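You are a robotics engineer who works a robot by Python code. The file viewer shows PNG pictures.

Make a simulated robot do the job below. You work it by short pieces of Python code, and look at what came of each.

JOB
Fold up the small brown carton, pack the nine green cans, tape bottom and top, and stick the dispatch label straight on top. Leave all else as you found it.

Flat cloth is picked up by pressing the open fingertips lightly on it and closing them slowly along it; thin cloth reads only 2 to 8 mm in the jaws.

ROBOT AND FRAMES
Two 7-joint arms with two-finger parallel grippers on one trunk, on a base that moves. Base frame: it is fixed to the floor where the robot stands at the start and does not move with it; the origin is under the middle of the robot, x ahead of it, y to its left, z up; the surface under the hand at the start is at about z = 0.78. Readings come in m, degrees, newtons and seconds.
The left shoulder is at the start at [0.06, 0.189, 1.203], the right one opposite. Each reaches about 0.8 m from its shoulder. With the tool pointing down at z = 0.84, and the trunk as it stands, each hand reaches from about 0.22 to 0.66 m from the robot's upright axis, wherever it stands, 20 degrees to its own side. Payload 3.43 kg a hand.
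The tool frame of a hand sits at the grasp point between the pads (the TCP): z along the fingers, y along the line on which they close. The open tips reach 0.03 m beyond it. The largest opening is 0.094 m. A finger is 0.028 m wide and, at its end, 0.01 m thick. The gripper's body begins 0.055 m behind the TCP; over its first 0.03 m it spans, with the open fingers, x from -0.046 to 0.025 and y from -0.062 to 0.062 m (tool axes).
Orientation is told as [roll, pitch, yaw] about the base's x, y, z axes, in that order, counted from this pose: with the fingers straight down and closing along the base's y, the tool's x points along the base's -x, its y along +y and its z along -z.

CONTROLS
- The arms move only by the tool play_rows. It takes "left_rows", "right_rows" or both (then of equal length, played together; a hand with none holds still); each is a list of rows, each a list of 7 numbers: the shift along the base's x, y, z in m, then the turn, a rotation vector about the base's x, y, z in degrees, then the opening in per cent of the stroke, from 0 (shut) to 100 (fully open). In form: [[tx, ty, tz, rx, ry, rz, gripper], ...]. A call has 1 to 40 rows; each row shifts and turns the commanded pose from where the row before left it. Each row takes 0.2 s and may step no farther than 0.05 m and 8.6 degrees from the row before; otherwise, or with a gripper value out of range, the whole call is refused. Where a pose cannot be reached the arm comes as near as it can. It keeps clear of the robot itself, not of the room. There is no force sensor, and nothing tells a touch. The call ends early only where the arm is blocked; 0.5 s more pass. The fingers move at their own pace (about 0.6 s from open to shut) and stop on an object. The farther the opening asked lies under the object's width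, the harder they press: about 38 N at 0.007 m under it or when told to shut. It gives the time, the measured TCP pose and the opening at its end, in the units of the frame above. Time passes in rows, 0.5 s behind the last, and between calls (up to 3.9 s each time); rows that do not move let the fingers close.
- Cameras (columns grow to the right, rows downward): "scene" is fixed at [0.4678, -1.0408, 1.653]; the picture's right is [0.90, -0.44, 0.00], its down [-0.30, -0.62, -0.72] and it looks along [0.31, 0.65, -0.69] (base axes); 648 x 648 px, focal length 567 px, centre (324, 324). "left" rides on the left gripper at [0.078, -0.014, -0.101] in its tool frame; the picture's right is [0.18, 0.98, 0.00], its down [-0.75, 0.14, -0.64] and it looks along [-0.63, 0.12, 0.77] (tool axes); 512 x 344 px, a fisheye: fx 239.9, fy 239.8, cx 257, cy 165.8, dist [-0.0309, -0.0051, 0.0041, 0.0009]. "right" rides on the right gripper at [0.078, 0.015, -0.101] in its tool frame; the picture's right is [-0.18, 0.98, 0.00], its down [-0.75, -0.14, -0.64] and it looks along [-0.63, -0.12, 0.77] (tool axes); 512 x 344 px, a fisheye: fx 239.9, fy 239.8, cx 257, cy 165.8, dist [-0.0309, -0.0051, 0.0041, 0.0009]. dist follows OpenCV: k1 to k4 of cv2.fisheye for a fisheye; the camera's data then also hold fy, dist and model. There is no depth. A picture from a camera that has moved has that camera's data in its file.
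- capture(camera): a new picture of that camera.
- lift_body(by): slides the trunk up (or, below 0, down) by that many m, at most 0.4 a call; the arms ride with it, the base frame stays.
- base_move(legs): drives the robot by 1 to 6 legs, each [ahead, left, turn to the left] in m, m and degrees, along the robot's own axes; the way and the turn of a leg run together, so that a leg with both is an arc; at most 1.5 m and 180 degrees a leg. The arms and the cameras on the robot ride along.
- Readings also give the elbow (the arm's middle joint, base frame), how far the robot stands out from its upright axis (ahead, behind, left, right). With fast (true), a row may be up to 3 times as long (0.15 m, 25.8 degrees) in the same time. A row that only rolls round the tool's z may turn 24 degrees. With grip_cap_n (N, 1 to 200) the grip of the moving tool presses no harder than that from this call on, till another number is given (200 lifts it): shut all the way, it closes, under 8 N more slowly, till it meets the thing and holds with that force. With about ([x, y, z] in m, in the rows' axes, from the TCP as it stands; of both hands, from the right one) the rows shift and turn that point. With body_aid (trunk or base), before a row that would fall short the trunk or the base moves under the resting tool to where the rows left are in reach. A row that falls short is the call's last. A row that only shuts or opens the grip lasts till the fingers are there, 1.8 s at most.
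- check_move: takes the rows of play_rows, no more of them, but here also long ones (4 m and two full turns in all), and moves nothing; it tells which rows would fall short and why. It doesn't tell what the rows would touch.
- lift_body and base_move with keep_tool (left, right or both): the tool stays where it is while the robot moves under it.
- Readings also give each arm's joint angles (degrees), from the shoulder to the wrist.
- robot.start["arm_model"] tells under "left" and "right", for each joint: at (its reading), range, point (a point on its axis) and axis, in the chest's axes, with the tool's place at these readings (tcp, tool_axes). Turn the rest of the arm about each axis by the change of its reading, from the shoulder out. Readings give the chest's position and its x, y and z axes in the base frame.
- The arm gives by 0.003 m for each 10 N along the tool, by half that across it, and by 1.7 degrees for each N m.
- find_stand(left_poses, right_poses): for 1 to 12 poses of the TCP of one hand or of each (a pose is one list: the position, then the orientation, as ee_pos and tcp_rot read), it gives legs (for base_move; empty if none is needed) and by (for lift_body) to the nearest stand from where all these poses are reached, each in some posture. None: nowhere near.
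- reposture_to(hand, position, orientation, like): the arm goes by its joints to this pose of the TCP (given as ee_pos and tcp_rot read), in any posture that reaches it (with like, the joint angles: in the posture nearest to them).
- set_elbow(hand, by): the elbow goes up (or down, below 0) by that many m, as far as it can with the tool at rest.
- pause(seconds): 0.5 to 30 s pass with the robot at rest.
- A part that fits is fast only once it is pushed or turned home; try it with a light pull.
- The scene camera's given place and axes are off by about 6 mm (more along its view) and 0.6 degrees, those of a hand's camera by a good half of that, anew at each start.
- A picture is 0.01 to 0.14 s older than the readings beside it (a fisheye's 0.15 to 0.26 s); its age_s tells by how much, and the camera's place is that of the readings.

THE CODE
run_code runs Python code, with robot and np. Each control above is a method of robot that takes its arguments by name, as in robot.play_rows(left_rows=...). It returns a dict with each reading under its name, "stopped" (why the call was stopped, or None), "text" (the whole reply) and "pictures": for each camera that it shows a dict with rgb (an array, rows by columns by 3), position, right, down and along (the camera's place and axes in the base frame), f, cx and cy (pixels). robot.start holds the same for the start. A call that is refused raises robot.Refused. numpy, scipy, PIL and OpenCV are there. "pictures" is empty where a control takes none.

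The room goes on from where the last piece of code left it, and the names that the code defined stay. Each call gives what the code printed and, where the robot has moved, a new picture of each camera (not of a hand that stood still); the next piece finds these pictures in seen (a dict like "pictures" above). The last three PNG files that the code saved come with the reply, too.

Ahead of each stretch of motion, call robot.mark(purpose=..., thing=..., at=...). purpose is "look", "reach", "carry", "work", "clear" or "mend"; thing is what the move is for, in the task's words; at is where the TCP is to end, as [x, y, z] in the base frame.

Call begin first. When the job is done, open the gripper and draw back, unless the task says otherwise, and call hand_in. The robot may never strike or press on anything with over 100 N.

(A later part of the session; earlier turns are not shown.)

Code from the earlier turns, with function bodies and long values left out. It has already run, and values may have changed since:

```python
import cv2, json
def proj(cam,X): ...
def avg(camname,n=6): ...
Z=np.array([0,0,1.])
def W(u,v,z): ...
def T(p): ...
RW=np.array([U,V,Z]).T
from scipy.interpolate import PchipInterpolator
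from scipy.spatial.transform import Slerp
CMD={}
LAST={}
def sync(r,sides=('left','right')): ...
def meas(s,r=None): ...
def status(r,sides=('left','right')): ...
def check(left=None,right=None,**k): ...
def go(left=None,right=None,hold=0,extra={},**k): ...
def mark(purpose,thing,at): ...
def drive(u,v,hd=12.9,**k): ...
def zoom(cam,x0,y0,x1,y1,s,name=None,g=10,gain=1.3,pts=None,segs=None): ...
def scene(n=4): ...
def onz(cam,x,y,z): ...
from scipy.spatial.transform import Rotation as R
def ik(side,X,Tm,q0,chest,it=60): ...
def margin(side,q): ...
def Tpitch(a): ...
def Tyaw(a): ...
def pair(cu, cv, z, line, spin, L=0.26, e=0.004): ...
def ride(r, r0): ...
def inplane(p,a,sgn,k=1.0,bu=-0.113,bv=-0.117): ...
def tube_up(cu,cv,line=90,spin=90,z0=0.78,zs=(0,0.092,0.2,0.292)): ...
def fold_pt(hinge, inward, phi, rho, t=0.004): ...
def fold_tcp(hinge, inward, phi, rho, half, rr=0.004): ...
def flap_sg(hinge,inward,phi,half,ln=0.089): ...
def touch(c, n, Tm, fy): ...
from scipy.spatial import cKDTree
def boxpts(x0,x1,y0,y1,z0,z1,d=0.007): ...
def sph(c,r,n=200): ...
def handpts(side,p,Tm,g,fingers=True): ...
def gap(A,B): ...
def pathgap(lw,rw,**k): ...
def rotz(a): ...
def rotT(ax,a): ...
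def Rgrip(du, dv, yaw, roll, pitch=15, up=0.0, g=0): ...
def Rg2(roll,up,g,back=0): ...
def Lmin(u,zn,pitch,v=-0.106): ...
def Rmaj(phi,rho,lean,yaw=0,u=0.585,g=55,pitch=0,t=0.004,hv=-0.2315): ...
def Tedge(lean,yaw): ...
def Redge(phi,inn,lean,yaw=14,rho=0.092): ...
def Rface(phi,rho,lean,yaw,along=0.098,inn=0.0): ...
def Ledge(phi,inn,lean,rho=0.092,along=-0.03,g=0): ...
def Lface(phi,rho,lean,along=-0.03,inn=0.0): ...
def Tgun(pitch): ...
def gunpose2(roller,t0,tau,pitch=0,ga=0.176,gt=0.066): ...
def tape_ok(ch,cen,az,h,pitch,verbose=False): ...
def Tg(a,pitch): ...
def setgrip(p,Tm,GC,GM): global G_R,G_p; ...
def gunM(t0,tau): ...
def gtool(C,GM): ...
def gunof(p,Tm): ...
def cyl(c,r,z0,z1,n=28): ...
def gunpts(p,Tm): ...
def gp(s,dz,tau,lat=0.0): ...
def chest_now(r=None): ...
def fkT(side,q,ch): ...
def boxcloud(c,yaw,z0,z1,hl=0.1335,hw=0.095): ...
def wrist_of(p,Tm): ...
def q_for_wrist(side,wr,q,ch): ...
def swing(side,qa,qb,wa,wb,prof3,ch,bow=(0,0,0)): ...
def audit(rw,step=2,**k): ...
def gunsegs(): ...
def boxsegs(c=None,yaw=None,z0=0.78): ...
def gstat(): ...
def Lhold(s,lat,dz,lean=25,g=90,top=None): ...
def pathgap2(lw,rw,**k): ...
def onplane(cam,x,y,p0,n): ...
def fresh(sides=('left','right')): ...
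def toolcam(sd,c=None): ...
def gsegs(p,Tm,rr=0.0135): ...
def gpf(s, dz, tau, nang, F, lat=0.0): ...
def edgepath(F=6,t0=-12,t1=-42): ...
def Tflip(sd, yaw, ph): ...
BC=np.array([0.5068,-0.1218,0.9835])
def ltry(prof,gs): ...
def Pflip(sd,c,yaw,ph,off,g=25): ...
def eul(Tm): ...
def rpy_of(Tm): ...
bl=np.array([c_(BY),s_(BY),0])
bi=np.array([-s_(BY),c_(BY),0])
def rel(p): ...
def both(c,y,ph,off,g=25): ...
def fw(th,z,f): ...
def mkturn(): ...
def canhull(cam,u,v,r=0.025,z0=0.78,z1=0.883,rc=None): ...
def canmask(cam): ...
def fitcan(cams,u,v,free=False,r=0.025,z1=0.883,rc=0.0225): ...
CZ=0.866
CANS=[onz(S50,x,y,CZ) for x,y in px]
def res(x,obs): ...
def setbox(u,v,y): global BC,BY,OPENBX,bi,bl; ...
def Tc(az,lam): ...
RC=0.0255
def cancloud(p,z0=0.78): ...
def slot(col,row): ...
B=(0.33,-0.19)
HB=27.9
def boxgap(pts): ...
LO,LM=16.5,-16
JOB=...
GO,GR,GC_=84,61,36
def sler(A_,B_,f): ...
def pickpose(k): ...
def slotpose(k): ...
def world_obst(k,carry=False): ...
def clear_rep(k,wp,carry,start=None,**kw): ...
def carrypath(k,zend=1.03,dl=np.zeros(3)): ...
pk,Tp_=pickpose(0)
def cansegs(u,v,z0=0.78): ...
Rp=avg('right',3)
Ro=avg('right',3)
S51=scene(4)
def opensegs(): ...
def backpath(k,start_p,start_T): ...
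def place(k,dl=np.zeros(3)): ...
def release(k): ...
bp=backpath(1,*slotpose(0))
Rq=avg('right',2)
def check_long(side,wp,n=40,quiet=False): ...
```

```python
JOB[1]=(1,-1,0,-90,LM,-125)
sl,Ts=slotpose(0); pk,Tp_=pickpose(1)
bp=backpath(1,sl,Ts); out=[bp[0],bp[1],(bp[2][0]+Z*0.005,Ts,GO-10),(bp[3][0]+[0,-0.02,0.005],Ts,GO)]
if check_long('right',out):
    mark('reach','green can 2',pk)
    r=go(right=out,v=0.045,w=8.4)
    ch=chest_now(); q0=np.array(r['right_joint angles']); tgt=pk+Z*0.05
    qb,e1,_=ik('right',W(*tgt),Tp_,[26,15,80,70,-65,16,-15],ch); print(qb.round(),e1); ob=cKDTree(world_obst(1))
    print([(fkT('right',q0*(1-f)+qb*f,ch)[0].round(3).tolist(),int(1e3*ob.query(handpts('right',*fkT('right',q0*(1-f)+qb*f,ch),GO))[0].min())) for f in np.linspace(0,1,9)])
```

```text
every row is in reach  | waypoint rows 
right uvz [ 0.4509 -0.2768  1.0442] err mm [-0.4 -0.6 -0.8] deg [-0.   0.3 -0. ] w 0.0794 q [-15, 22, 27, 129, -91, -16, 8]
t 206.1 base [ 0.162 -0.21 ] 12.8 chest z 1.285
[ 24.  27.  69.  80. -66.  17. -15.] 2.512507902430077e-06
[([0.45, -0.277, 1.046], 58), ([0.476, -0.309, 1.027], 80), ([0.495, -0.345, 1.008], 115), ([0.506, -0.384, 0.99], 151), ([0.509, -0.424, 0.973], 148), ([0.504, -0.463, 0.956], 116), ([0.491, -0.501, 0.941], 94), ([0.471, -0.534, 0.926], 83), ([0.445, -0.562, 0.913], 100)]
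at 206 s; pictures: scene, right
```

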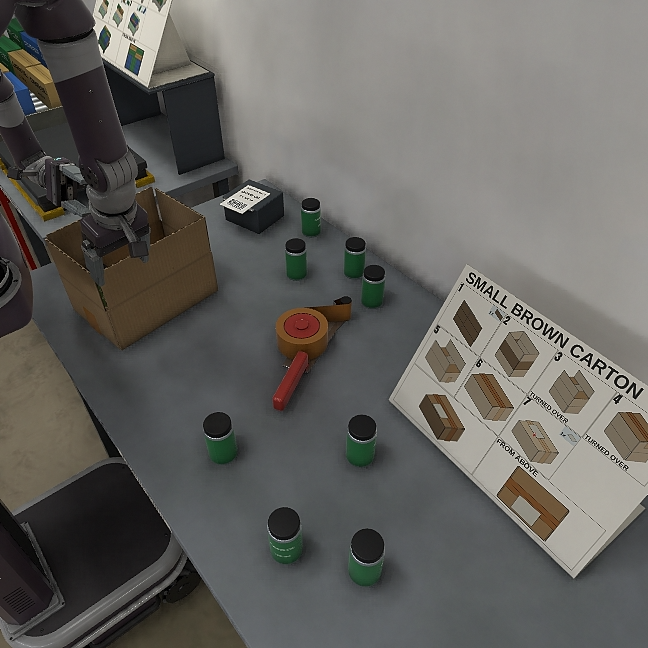

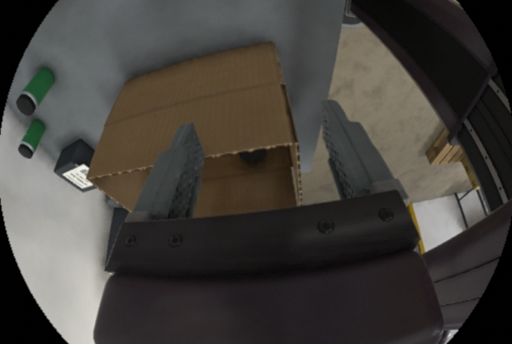

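```python
def repost(sd,p,Tm,like):
    r=robot.reposture_to(hand=sd,position=[float(x) for x in W(*p)],orientation=rpy_of(Tm),like=[float(x) for x in like])
    CMD[sd]=[np.array(p,float),Tm,CMD[sd][2]]; status(r,[sd]); return r
tgt=pk+Z*0.06
r=repost('right',tgt,Tp_,qb)
def capfit(cam,c,show=None):
    # the can's axis from the outline of its green body and dark cap
    h=canhull(cam,c[0],c[1],RC,z1=CZ,rc=0.024); x0,y0=np.maximum(np.floor(h.min(0)-14).astype(int),0); x1,y1=np.ceil(h.max(0)+14).astype(int)
    im=cv2.GaussianBlur(cam['rgb'].astype(np.float32),(0,0),0.9); gx=cv2.Sobel(im,cv2.CV_32F,1,0); gy=cv2.Sobel(im,cv2.CV_32F,0,1)
    a=np.radians(np.arange(0,360,6)); ring=np.c_[np.cos(a),np.sin(a),0*a]
    def outline(x):
        P=np.vstack([np.array([x[0],x[1],0.781])+RC*ring,np.array([x[0],x[1],CZ-0.012])+RC*ring,np.array([x[0],x[1],CZ])+0.024*ring]); uv=proj(cam,P@RW.T)
        H=cv2.convexHull(np.float32(uv))[:,0]; H=np.vstack([H,H[:1]]); s=np.r_[0,np.cumsum(np.linalg.norm(np.diff(H,axis=0),axis=1))]; t=np.linspace(0,s[-1],160,endpoint=False)
        Q=np.c_[np.interp(t,s,H[:,0]),np.interp(t,s,H[:,1])]; d=np.roll(Q,-1,0)-np.roll(Q,1,0); d/=np.linalg.norm(d,axis=1)[:,None]; return Q,np.c_[d[:,1],-d[:,0]]
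    def score(x):
        Q,N=outline(x); f=lambda g: cv2.remap(g,np.float32(Q[None,:,0]),np.float32(Q[None,:,1]),cv2.INTER_LINEAR)[0]
        return np.sqrt(np.linalg.norm(f(gx)*N[:,:1]+f(gy)*N[:,1:],axis=1)).mean()
    best=max(((score([c[0]+i*1e-3,c[1]+j*1e-3]),i,j) for i in np.arange(-9,9.1,1.5) for j in np.arange(-9,9.1,1.5)))
    best=max(((score([c[0]+i*1e-3,c[1]+j*1e-3]),i,j) for i in best[1]+np.arange(-1,1.1,0.5) for j in best[2]+np.arange(-1,1.1,0.5)))
    x=np.array([c[0]+best[1]*1e-3,c[1]+best[2]*1e-3,CZ])
    if show: zoom(cam,0,0,512,344,2,show,g=0,gain=1.3,segs=cansegs(*x[:2]))
    return x,best
print('can 1 test',capfit(Rp,CANS[0]))
Rp=avg('right',3); x,b=capfit(Rp,CANS[1],'h.png'); print(x,b,'tool',((toolcam('right',Rp)[0]-CMD['right'][0])*1e3).round(1))
check_long('right',[pickpose(1)]+carrypath(1)+[slotpose(1)]+backpath(2,*slotpose(1))+[pickpose(2)])
```

```text
right uvz [ 0.4448 -0.562   0.9234] err mm [0.1 0.4 0.4] deg [ 0.1 -0.1  0.1] w 0.0794 q [24, 31, 57, 91, -78, 16, -2]
t 207.7 base [ 0.162 -0.21 ] 12.8 chest z 1.2849
can 1 test (array([ 0.4311, -0.3649,  0.866 ]), (np.float64(10.632305395821442), np.float64(3.0), np.float64(0.0)))
[ 0.4452 -0.5609  0.866 ] (np.float64(11.027063422263016), np.float64(0.5), np.float64(1.5)) tool [-2.3  0.6 -1.4]
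every row is in reach  | waypoint rows
at 208 s; pictures: scene, right, h.png
```

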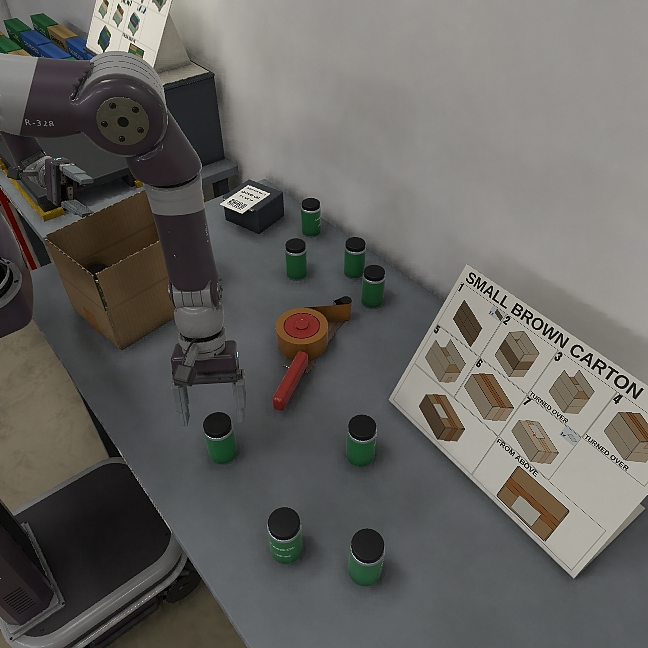

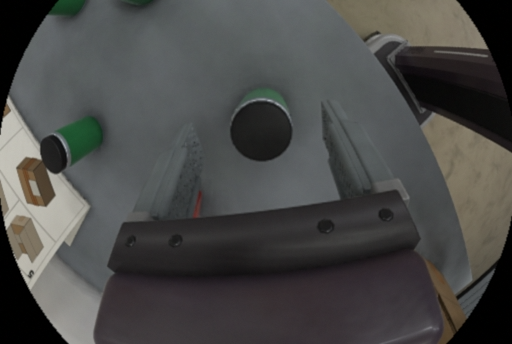

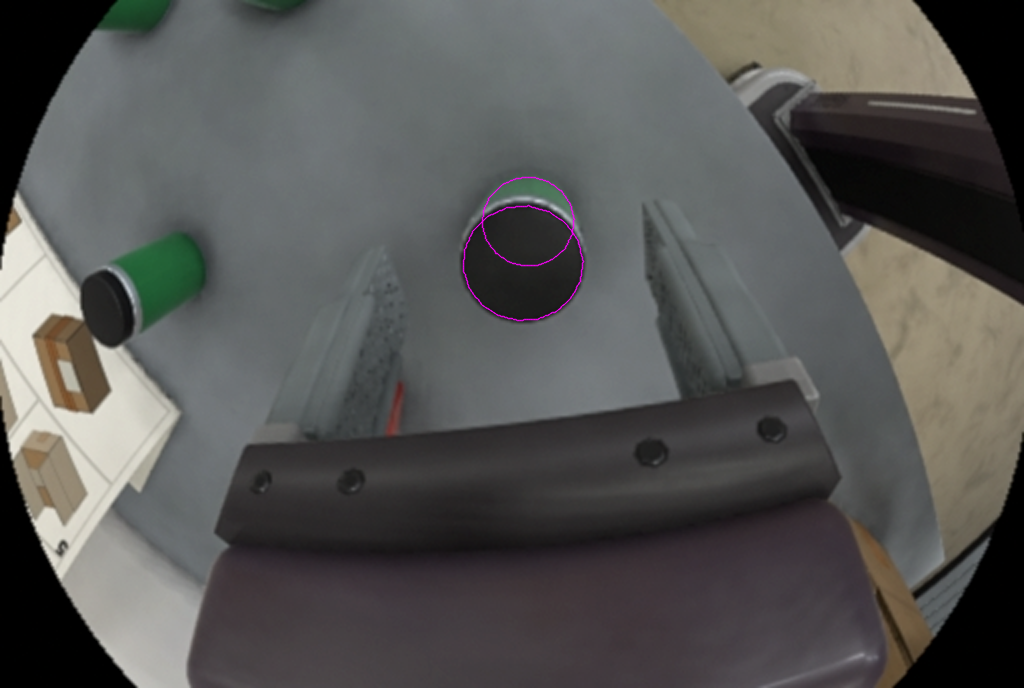

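```python
def grip(k):
    pk,Tp_=pickpose(k); mark('reach','green can %d'%(k+1),pk)
    r=go(right=[(pk,Tp_,GO-6)],v=0.03); r=go(right=[(None,None,GC_)],n=1)
    assert 0.047<r['right_gripper_width']<0.053, 'no can in the jaws'
    return r
def placedsegs(k): return sum([cansegs(*slot(j[1],j[2])[:2],0.788 if j[1] else 0.784)[18:] for j in JOB[:k]],[])
CANS[1]=(x+CANS[1])/2
r=grip(1)
cp=carrypath(1,zend=1.03); cp.append((np.r_[cp[-1][0][:2],0.975],cp[-1][1],GC_)); print(clear_rep(1,cp+[slotpose(1)],True))
mark('carry','green can 2 into the carton',slotpose(1)[0])
r=go(right=cp,v=0.045,w=8.4)
Ro=avg('right',3); pc=toolcam('right',Ro)[0]
zoom(Ro,0,0,512,344,2.5,'h.png',g=20,gain=1.8,segs=opensegs()+cansegs(*pc[:2],pc[2]-0.083)+placedsegs(1))
```

```text
right uvz [ 0.4457 -0.5626  0.8652] err mm [ 0.8 -1.   2.2] deg [-0.   0.5 -0. ] w 0.0733 q [24, 41, 63, 77, -82, 16, 2]
t 209.0 base [ 0.162 -0.21 ] 12.8 chest z 1.284
right uvz [ 0.4457 -0.5625  0.8625] err mm [ 0.7 -0.8 -0.5] deg [0.1 0.1 0.1] w 0.0496 q [24, 41, 63, 76, -82, 16, 3]
t 209.6 base [ 0.162 -0.21 ] 12.8 chest z 1.2839
[95, 97, 110, 127, 146, 169, 191, 154, 111, 69, 33, 20, 20, 36, 35, 26, 16, 5, 5, 5]
right uvz [ 0.4624 -0.112   0.9768] err mm [-1.3 -1.4  1.8] deg [-0.   0.2  0.2] w 0.0496 q [-56, 51, 16, 91, -19, 35, -26]
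t 213.3 base [ 0.162 -0.21 ] 12.8 chest z 1.2851
at 213 s; pictures: scene, right, h.png
```

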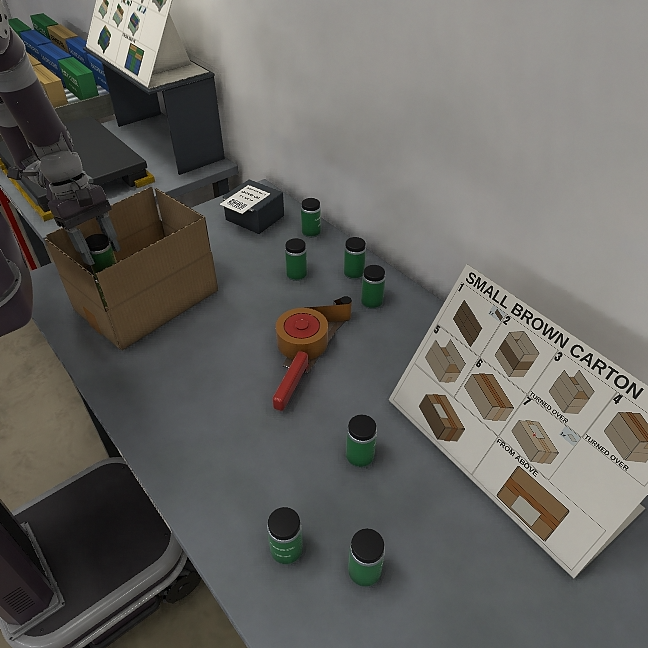

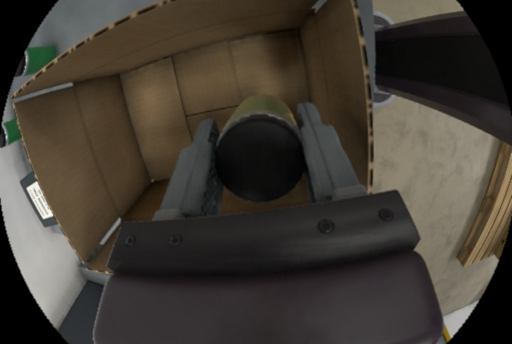

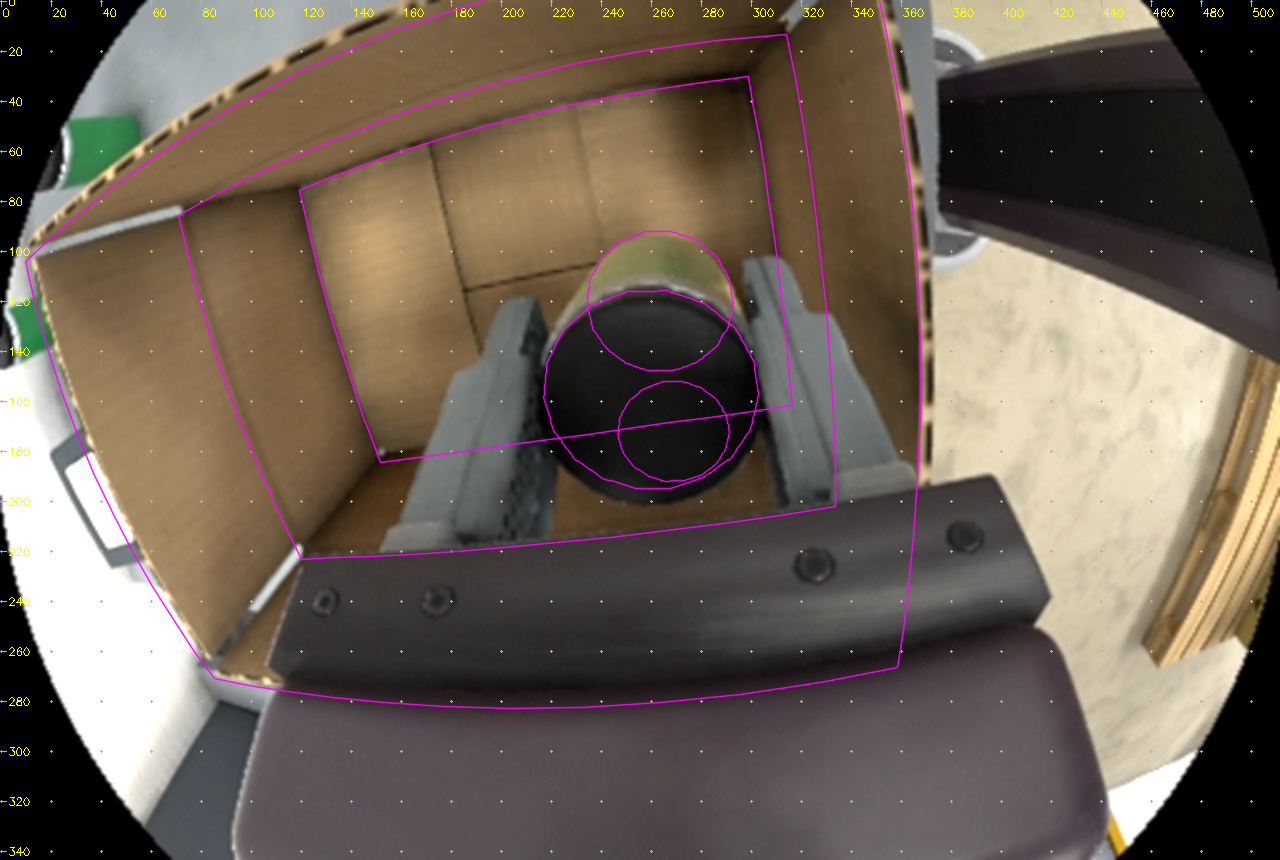

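```python
def free_check(r,lim=0.0045):
    e=meas('right',r)[0]-CMD['right'][0]; assert not r.get('stopped') and e[2]<lim+0.001 and np.abs(e[:2]).max()<0.006, 'resistance %s'%e
def nextcan(k):
    bp=backpath(k,*CMD['right'][:2]); print('gaps',clear_rep(k,bp,False))
    assert check_long('right',bp+[pickpose(k)]+carrypath(k)+[slotpose(k)])
    mark('reach','green can %d'%(k+1),pickpose(k)[0])
    r=go(right=bp,v=0.048,w=8.4); c=avg('right',2); x,b=capfit(c,CANS[JOB[k][0]],'h.png'); print('can seen',x.round(4),np.round(b,1)); return x,b
r=go(right=[(np.r_[slotpose(1)[0][:2],0.948],None,None)],v=0.03); free_check(r)
r=place(1); free_check(r); Rq=avg('right',2); release(1)
x,b=nextcan(2)
zoom(Rq,0,0,512,344,2,'p.png',g=0,gain=1.8)
```

```text
right uvz [ 0.4633 -0.1114  0.949 ] err mm [-0.4 -0.9  1. ] deg [-0.   0.2  0.2] w 0.0496 q [-56, 55, 17, 88, -20, 33, -24]
t 214.1 base [ 0.162 -0.21 ] 12.8 chest z 1.2851
right uvz [ 0.4654 -0.1106  0.8719] err mm [ 1.7 -0.   0.4] deg [-0.   0.2  0.2] w 0.0496 q [-56, 68, 18, 78, -22, 30, -22]
t 215.1 base [ 0.162 -0.21 ] 12.8 chest z 1.285
right uvz [ 0.4632 -0.108   0.8715] err mm [-0.5  2.5  0. ] deg [-0.1  0.3  0.1] w 0.0577 q [-56, 68, 18, 78, -22, 30, -22]
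t 215.7 base [ 0.162 -0.21 ] 12.8 chest z 1.2851
gaps [3, 6, 17, 20, 28, 26, 24, 23, 44, 78, 115, 154, 191, 187, 180, 184, 181, 169, 147, 120, 94, 65, 52]
every row is in reach  | waypoint rows 
right uvz [ 0.4237 -0.7782  0.9087] err mm [-1.6 -1.9  0.7] deg [ 0.3 -0.1 -0.1] w 0.0785 q [54, 66, 13, 82, -38, 26, -49]
t 220.6 base [ 0.162 -0.21 ] 12.8 chest z 1.2877
can seen [ 0.4303 -0.7728  0.866 ] [11.1  5.   3.5]
at 221 s; pictures: scene, right, h.png, p.png
```

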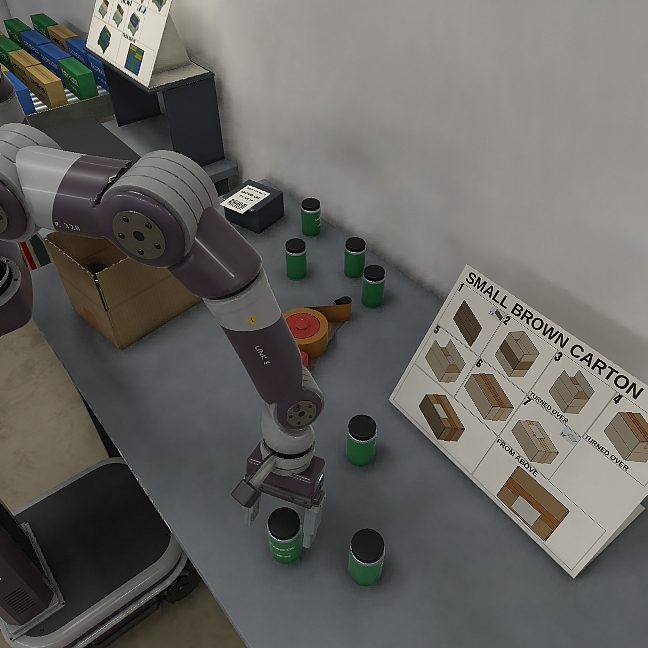

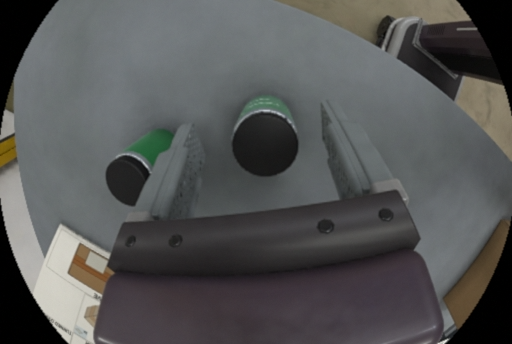

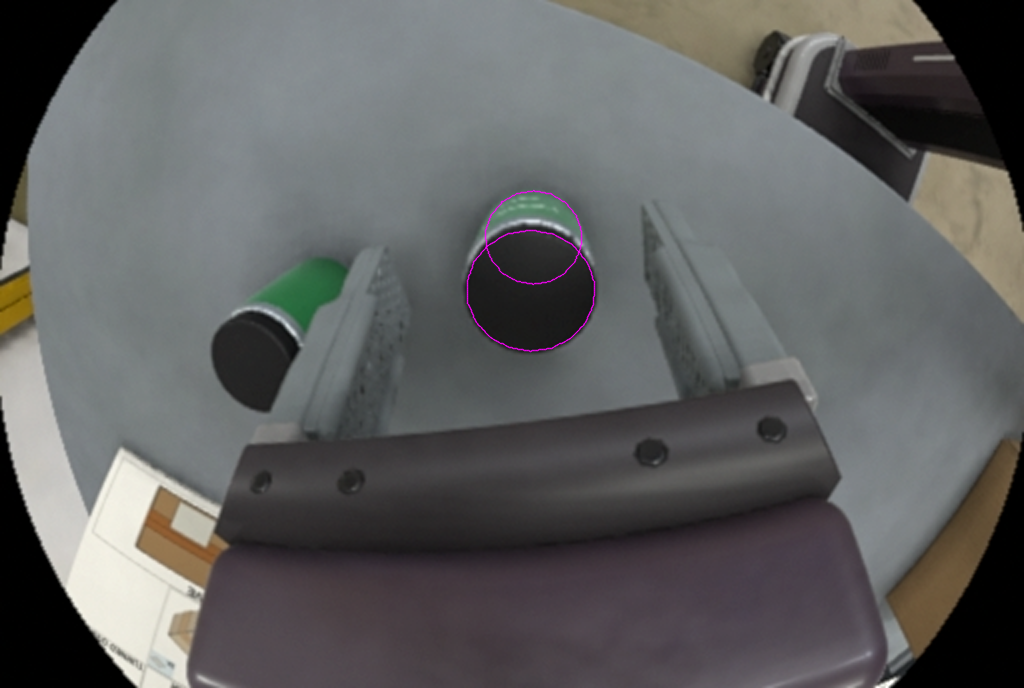

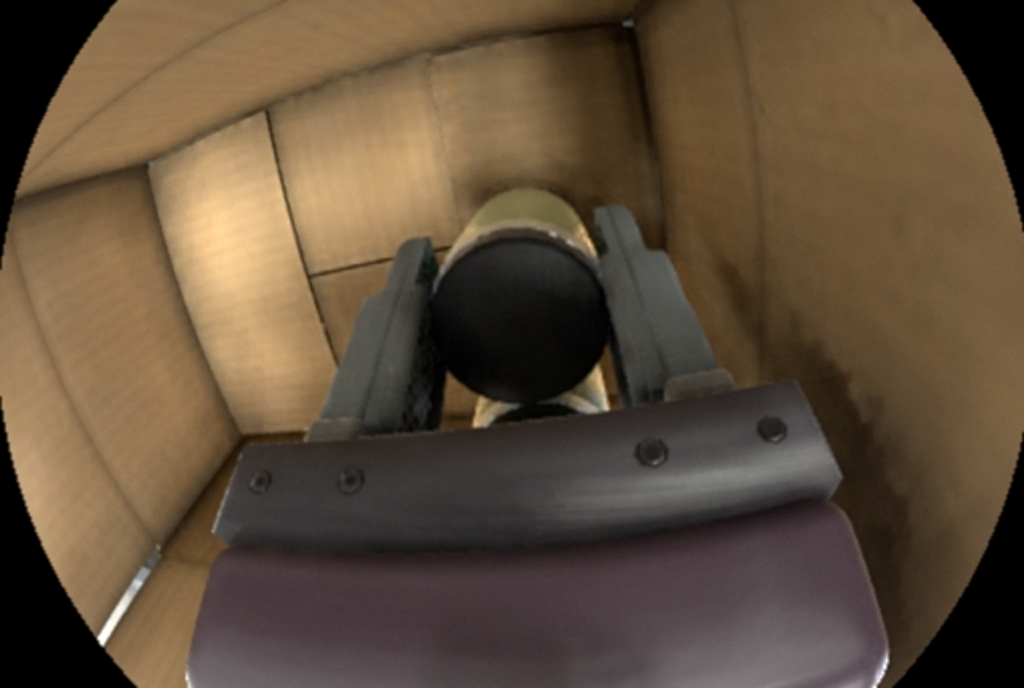

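```python
def packcan(k,x,wgt=0.8):
    i=JOB[k][0]; CANS[i]=x*wgt+CANS[i]*(1-wgt)
    grip(k); cp=carrypath(k,zend=1.03); cp.append((np.r_[cp[-1][0][:2],0.948],cp[-1][1],GC_)); print('gaps',clear_rep(k,cp+[slotpose(k)],True))
    assert check_long('right',cp+[slotpose(k)])
    mark('carry','green can %d into the carton'%(k+1),slotpose(k)[0])
    r=go(right=cp,v=0.048,w=8.4); c=avg('right',2); pc=toolcam('right',c)[0]
    zoom(c,0,0,512,344,2,'p.png',g=0,gain=1.8,segs=opensegs()+cansegs(*pc[:2],pc[2]-0.083)+placedsegs(k)); free_check(r)
    r=place(k); free_check(r); release(k)
packcan(2,x)
for az in (130,150,170):
    JOB[3]=(3,0,-1,90,LO,az); print(az,end=' '); check_long('right',backpath(3,*CMD['right'][:2])+[pickpose(3)]+carrypath(3)+[slotpose(3)])
    JOB[3]=(3,0,1,-90,LO,az-360+40); print('L',az,end=' '); check_long('right',backpath(3,*CMD['right'][:2])+[pickpose(3)]+carrypath(3)+[slotpose(3)])
```

```text
right uvz [ 0.4305 -0.7749  0.8632] err mm [ 1.2 -1.4  0.2] deg [ 0.1 -0.  -0. ] w 0.0735 q [53, 74, 13, 75, -39, 25, -47]
t 222.5 base [ 0.162 -0.21 ] 12.8 chest z 1.2877
right uvz [ 0.4301 -0.7752  0.8634] err mm [ 0.8 -1.7  0.4] deg [ 0.1 -0.  -0. ] w 0.0494 q [54, 74, 13, 75, -40, 25, -47]
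t 223.1 base [ 0.162 -0.21 ] 12.8 chest z 1.2877
gaps [62, 75, 92, 111, 133, 158, 166, 169, 165, 167, 177, 192, 181, 138, 96, 57, 25, 20, 21, 40, 62, 52, 20, 16, 6, 2]
every row is in reach  | waypoint rows 
right uvz [ 0.5293 -0.0999  0.9468] err mm [-0.7  1.1 -1.2] deg [-0.3 -0.  -0.1] w 0.0494 q [-50, 63, 13, 75, -18, 41, -33]
t 228.8 base [ 0.162 -0.21 ] 12.8 chest z 1.2878
right uvz [ 0.53   -0.1012  0.8672] err mm [-0.  -0.2 -0.3] deg [-0.3 -0.  -0.1] w 0.0494 q [-50, 76, 13, 64, -19, 39, -32]
t 230.0 base [ 0.162 -0.21 ] 12.8 chest z 1.2879
right uvz [ 0.531  -0.1008  0.8677] err mm [1.  0.2 0.2] deg [-0.3 -0.  -0.1] w 0.0572 q [-50, 77, 13, 64, -19, 39, -32]
t 230.6 base [ 0.162 -0.21 ] 12.8 chest z 1.2879
130 every row is in reach  | waypoint rows 
L 130 every row is in reach  | waypoint rows 
150 every row is in reach  | waypoint rows 
L 150 every row is in reach  | waypoint rows 
170 every row is in reach  | waypoint rows 
L 170 every row is in reach  | waypoint rows
at 231 s; pictures: scene, right, p.png
```

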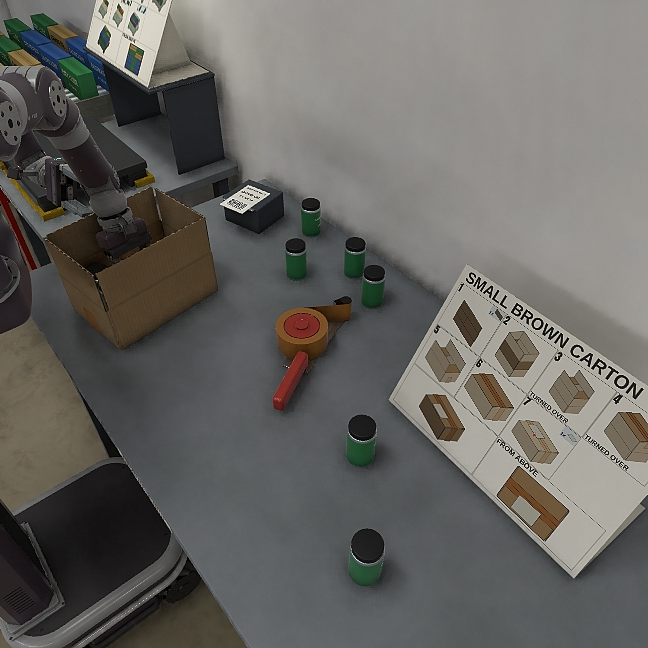

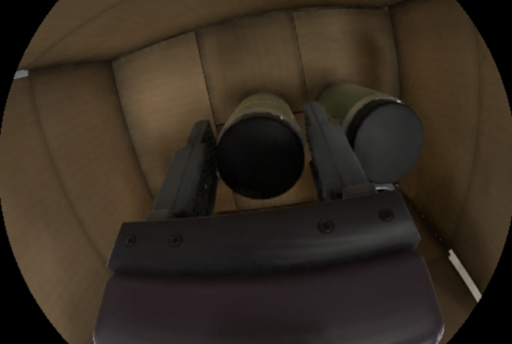

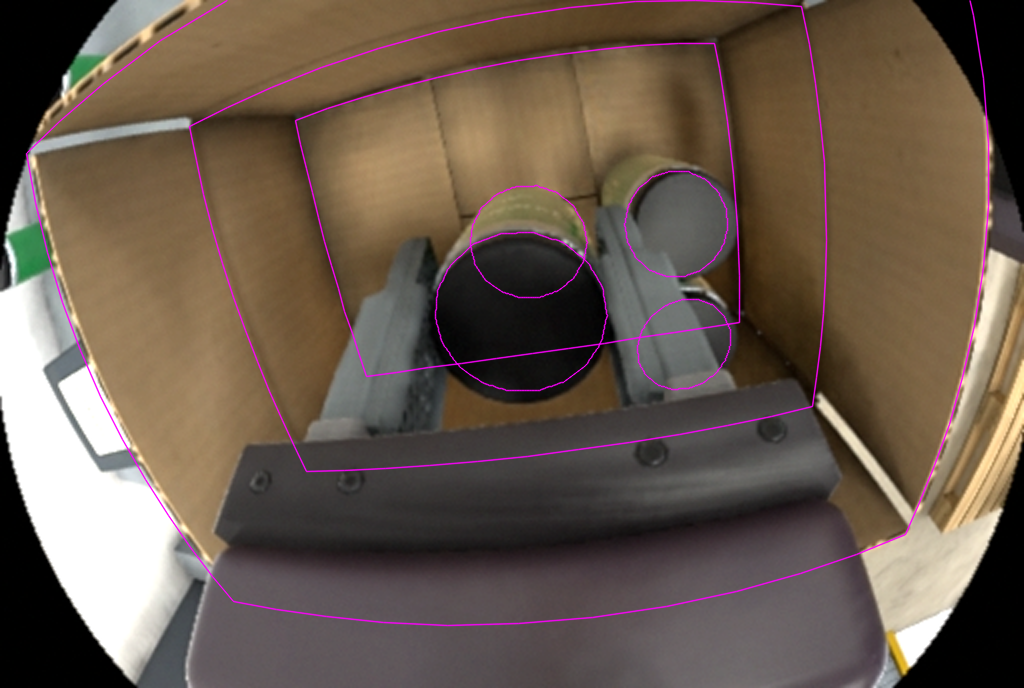

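```python
JOB[3]=(3,0,-1,90,LO,135); JOB[4]=(4,-1,-1,90,LO,115)
JOB[5:]=[(5,1,-1,90,LO,150),(7,1,0,-90,LM,-120),(6,0,1,-90,LO,-175),(8,1,1,-90,LO,-178)]
CANS[3]=CANS[3]+[0.005,0.003,0]; CANS[4]=CANS[4]+[0.002,0.002,0]
x,b=nextcan(3)
if b[0]>9 and max(abs(b[1]),abs(b[2]))<7: packcan(3,x)
```

```text
gaps [3, 20, 40, 63, 41, 33, 29, 26, 22, 19, 17, 15, 21, 44, 76, 108, 148, 191, 182, 169, 157, 155, 142, 123, 113, 112, 119, 128, 129, 129]
every row is in reach  | waypoint rows 
right uvz [ 0.5016 -0.8742  0.909 ] err mm [-0.2  1.3  1. ] deg [0.1 0.1 0.1] w 0.0781 q [61, 74, 11, 61, 15, 18, -30]
t 238.4 base [ 0.162 -0.21 ] 12.8 chest z 1.2877
can seen [ 0.5043 -0.8785  0.866 ] [10.1  2.5 -3. ]
right uvz [ 0.5032 -0.8781  0.864 ] err mm [-0.6 -0.2  1. ] deg [0.1 0.1 0.1] w 0.0734 q [61, 84, 9, 52, 14, 20, -28]
t 239.5 base [ 0.162 -0.21 ] 12.8 chest z 1.2877
right uvz [ 0.5034 -0.8776  0.8638] err mm [-0.4  0.3  0.8] deg [0.1 0.1 0.1] w 0.0510 q [61, 84, 9, 52, 13, 20, -28]
t 240.0 base [ 0.162 -0.21 ] 12.8 chest z 1.2877
gaps [137, 142, 140, 134, 125, 117, 112, 113, 120, 134, 156, 157, 163, 176, 182, 159, 115, 73, 36, 20, 18, 6, 8, 8, 5, 5, 5]
every row is in reach  | waypoint rows 
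right uvz [ 0.5381 -0.1541  0.9472] err mm [ 0.   2.8 -0.8] deg [-0.2  0.1  0.1] w 0.0512 q [-45, 41, 58, 49, -19, 44, 141]
t 245.8 base [ 0.162 -0.21 ] 12.8 chest z 1.2894
right uvz [ 0.5393 -0.1551  0.8677] err mm [1.2 1.8 0.2] deg [-0.2  0.2  0. ] w 0.0512 q [-44, 58, 54, 40, -20, 41, 143]
t 246.9 base [ 0.162 -0.21 ] 12.8 chest z 1.2895
right uvz [ 0.5384 -0.1558  0.8662] err mm [ 0.3  1.1 -1.3] deg [-0.   0.2  0.1] w 0.0570 q [-44, 58, 54, 40, -20, 41, 143]
t 247.5 base [ 0.162 -0.21 ] 12.8 chest z 1.2893
at 248 s; pictures: scene, right, h.png, p.png
```

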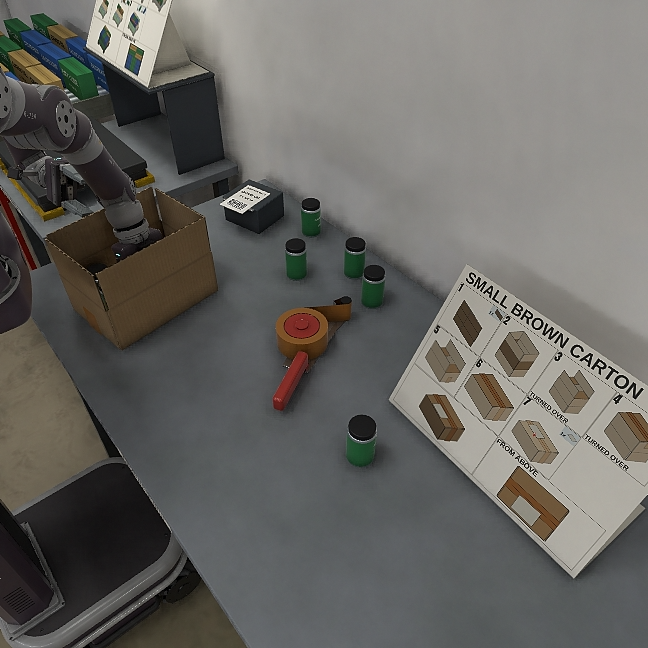

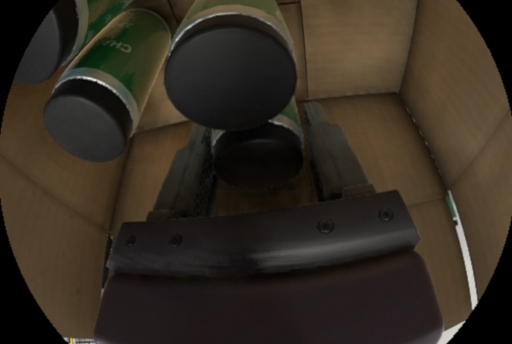

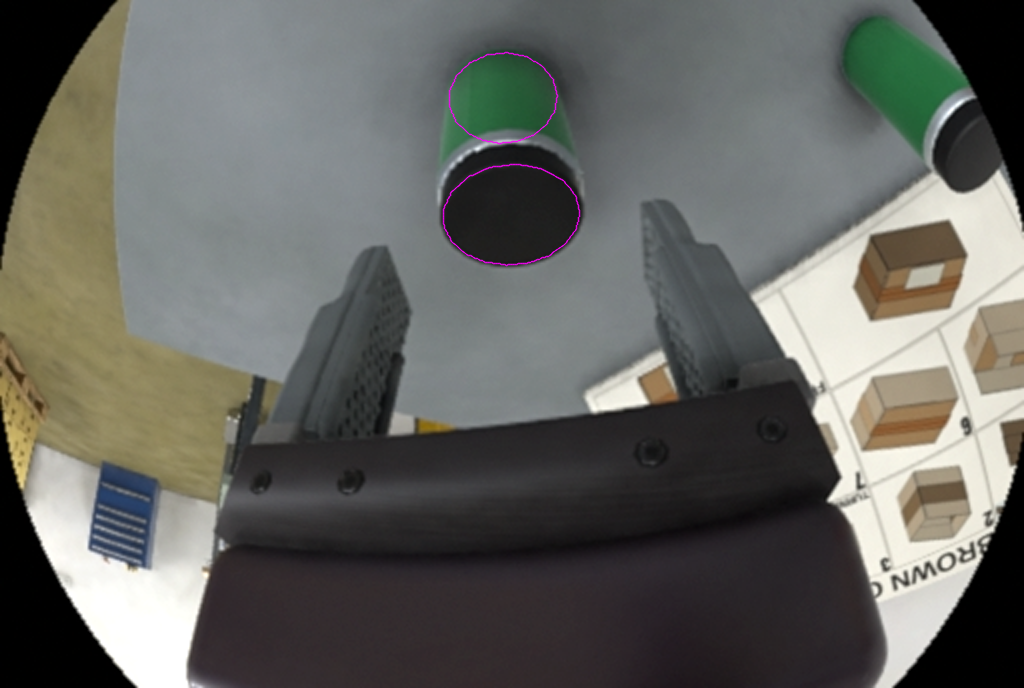

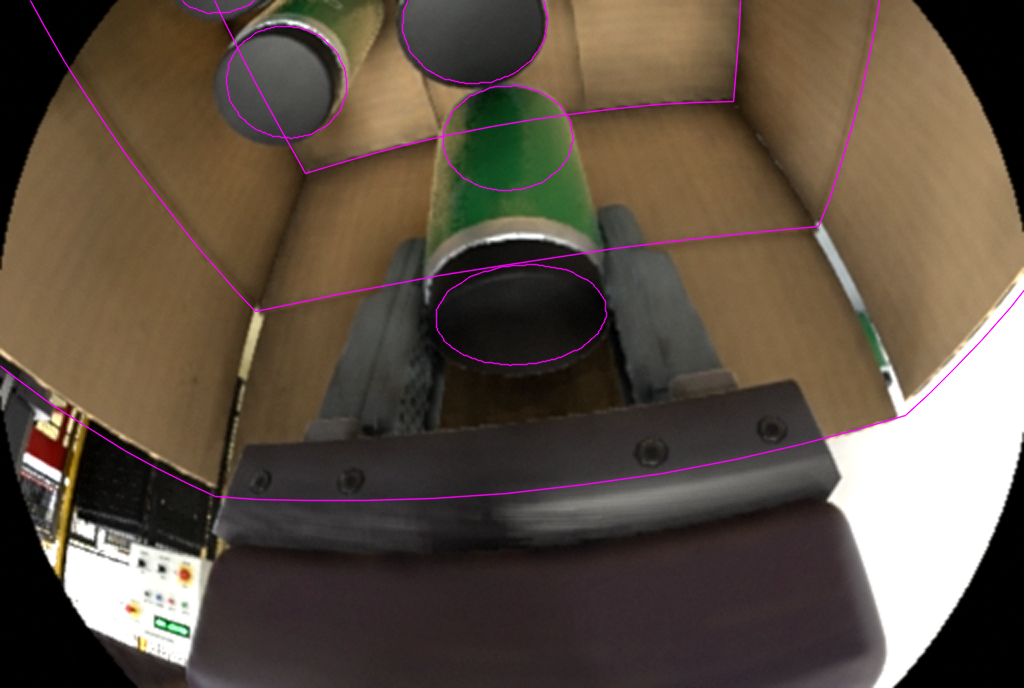

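```python
x,b=nextcan(4)
if b[0]>9 and max(abs(b[1]),abs(b[2]))<7: packcan(4,x)
```

```text
gaps [3, 11, 11, 9, 24, 23, 51, 87, 112, 119, 139, 160, 155, 151, 145, 145, 152, 160, 168, 163, 144]
every row is in reach  | waypoint rows 
right uvz [ 0.6331 -0.7208  0.909 ] err mm [ 0.1 -0.8  1. ] deg [ 0.2  0.3 -0.2] w 0.0790 q [35, 60, 37, 49, -24, 21, 52]
t 251.8 base [ 0.162 -0.21 ] 12.8 chest z 1.2879
can seen [ 0.631  -0.7225  0.866 ] [ 9.9 -2.  -2.5]
right uvz [ 0.6302 -0.7222  0.8619] err mm [-1.2 -0.2 -1.1] deg [-0.1  0.2 -0.3] w 0.0731 q [35, 70, 35, 43, -25, 20, 53]
t 253.9 base [ 0.162 -0.21 ] 12.8 chest z 1.2879
right uvz [ 0.6309 -0.7209  0.863 ] err mm [-0.5  1.1  0. ] deg [-0.1  0.3 -0.2] w 0.0497 q [35, 70, 35, 43, -25, 20, 53]
t 254.5 base [ 0.162 -0.21 ] 12.8 chest z 1.2879
gaps [119, 133, 132, 131, 125, 121, 122, 130, 140, 150, 166, 174, 153, 110, 69, 32, 20, 17, 6, 8, 8, 6, 5, 3]
every row is in reach  | waypoint rows 
right uvz [ 0.4704 -0.1672  0.9488] err mm [-1.3 -0.8  0.8] deg [0.1 0.2 0. ] w 0.0497 q [-50, 30, 65, 61, -20, 37, 150]
t 259.2 base [ 0.162 -0.21 ] 12.8 chest z 1.2884
right uvz [ 0.4718 -0.1654  0.872 ] err mm [0.  1.1 0.5] deg [-0.   0.3  0. ] w 0.0497 q [-50, 47, 63, 50, -22, 33, 152]
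t 260.3 base [ 0.162 -0.21 ] 12.8 chest z 1.2884
right uvz [ 0.472  -0.1653  0.8721] err mm [0.3 1.1 0.6] deg [ 0.   0.4 -0. ] w 0.0576 q [-50, 47, 63, 50, -22, 33, 152]
t 260.9 base [ 0.162 -0.21 ] 12.8 chest z 1.2884
at 261 s; pictures: scene, right, h.png, p.png
```

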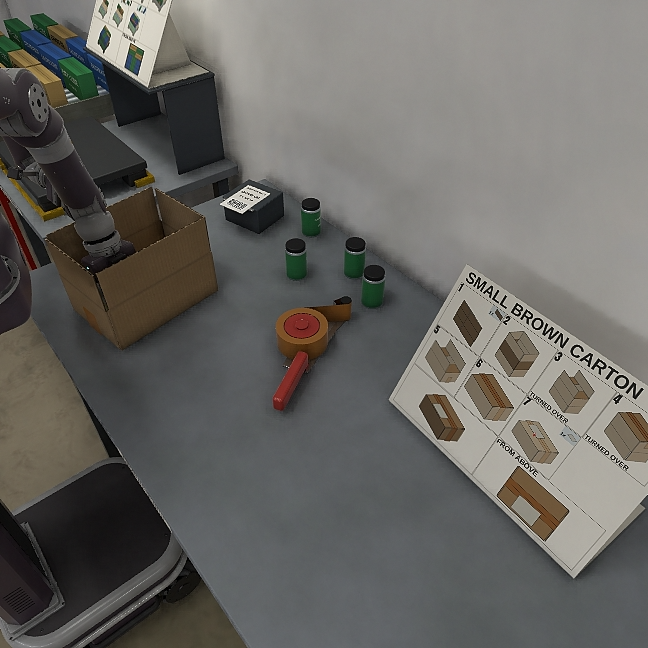

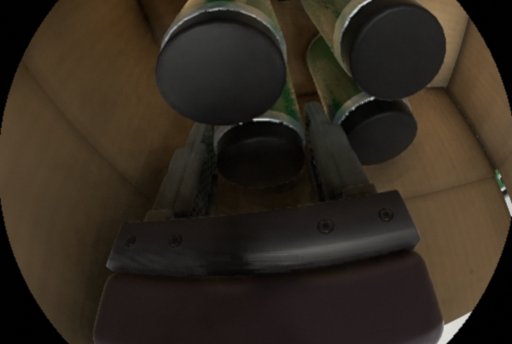

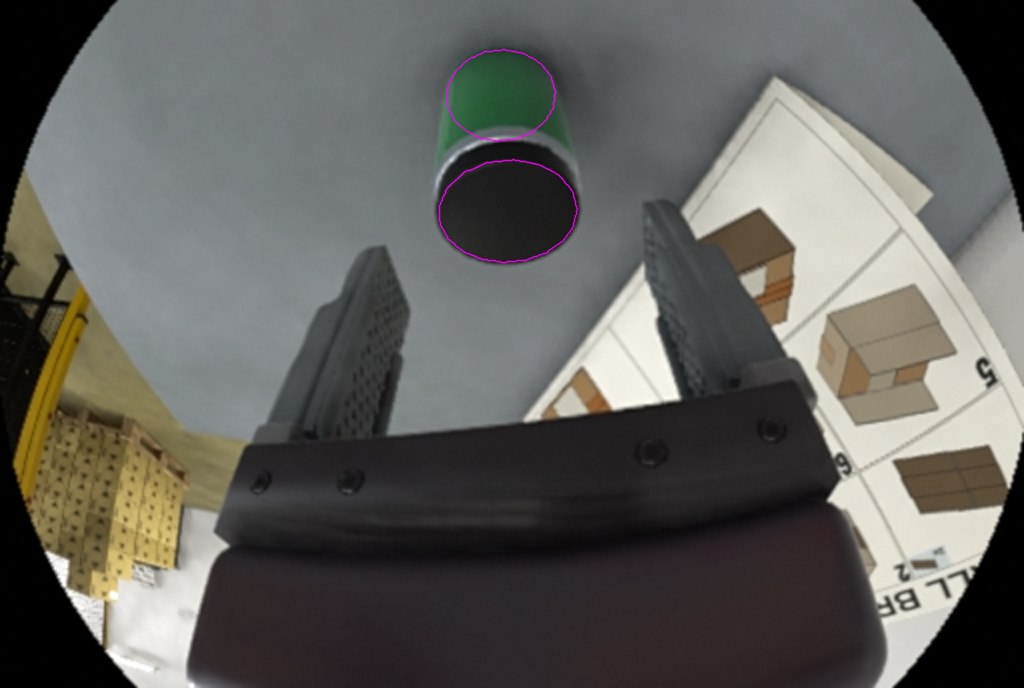

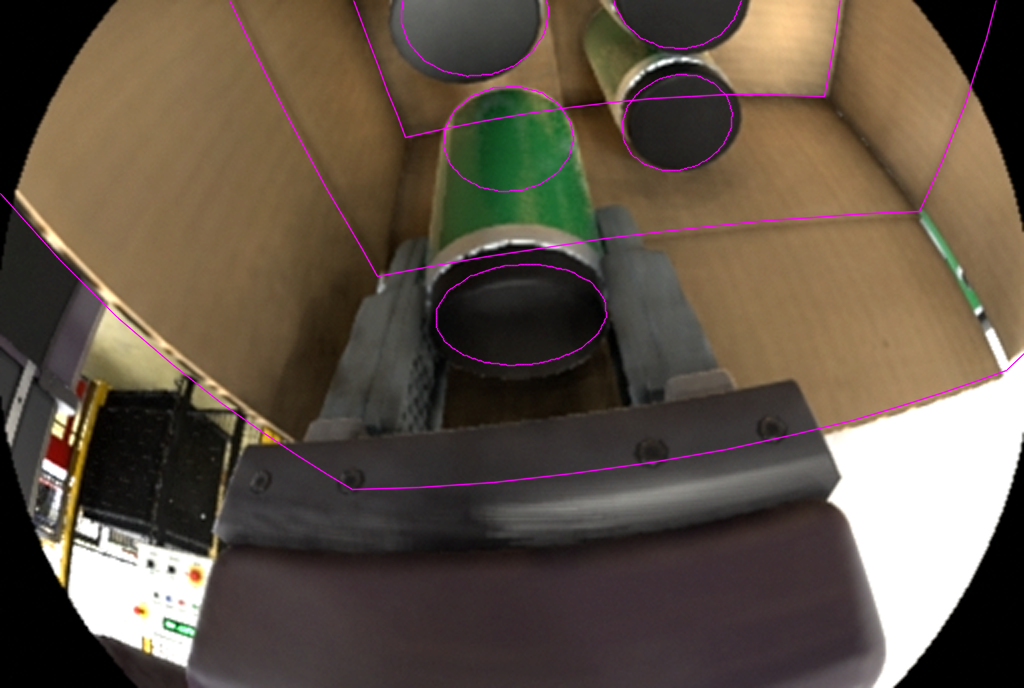

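```python
def basepose(r=None):
    b=(r or LAST['r'])['robot x, y, heading']; return T([b[0],b[1],0]),b[2]
def before_drive(p,Tm,Bnew,hd):
    b0,h0=basepose(); Rz=rotz(h0-hd); return b0+Rz@(np.array(p)-np.r_[Bnew,0]),Rz@Tm
pk,Tp_=pickpose(5); pp,Tpp=before_drive(pk+[-0.035,0.02,0.11],Tp_,B,HB); print(pp)
p0,T0=CMD['right'][:2]
out=[(np.r_[p0[:2],0.93],T0,GR),(np.r_[p0[:2],0.99],T0,GR),(np.r_[p0[:2]+[0.012,-0.03],1.04],T0,GR+6),(np.r_[p0[:2]*0.7+pp[:2]*0.3,1.04],sler(T0,Tpp,0.35),GO),(pp,Tpp,GO)]
print(clear_rep(5,out,False))
if check_long('right',out):
    mark('reach','green can 6',pk)
    r=go(right=out,v=0.048,w=8.4)
    r=drive(*B,hd=HB); print(r.get('stopped')); sync(r); status(r)
    S52=scene(4); Rp=avg('right',3); L52=avg('left',4)
    for i in (5,6,7): print(i+1,CANS[i],capfit(Rp,CANS[i]))
    zoom(Rp,0,0,512,344,2,'h.png',g=0,gain=1.3,segs=sum([cansegs(*c[:2]) for c in CANS[5:]],[]))
```

```text
[ 0.64642741 -0.5750589   0.973     ]
[3, 6, 11, 6, 23, 30, 61, 95, 112, 119, 135, 153, 139, 128, 120, 115]
every row is in reach  | waypoint rows 
right uvz [ 0.6472 -0.5761  0.9735] err mm [ 0.8 -1.1  0.5] deg [ 0.2  0.1 -0.2] w 0.0782 q [19, 38, 45, 72, -33, 13, 58]
t 264.5 base [ 0.162 -0.21 ] 12.8 chest z 1.2884
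None
left uvz [0.5864 0.1764 0.9839] err mm [0. 0. 0.] deg [0. 0. 0.] w 0.0658 q [50, 84, 16, 69, -130, -97, 115]
right uvz [ 0.891  -0.4193  0.974 ] err mm [0. 0. 0.] deg [0. 0. 0.] w 0.0782 q [19, 37, 45, 72, -34, 13, 58]
t 266.7 base [ 0.328 -0.192] 28.0 chest z 1.2875
6 [ 0.9276 -0.4364  0.866 ] (array([ 0.9261, -0.4359,  0.866 ]), (np.float64(9.563075617509693), np.float64(-1.5), np.float64(0.5)))
7 [ 0.967  -0.3298  0.866 ] (array([ 0.966 , -0.3278,  0.866 ]), (np.float64(10.404497633332607), np.float64(-1.0), np.float64(2.0)))
8 [ 0.8555 -0.2447  0.866 ] (array([ 0.8655, -0.2347,  0.866 ]), (np.float64(0.0), np.float64(10.0), np.float64(10.0)))
at 267 s; pictures: scene, right, left, h.png
```

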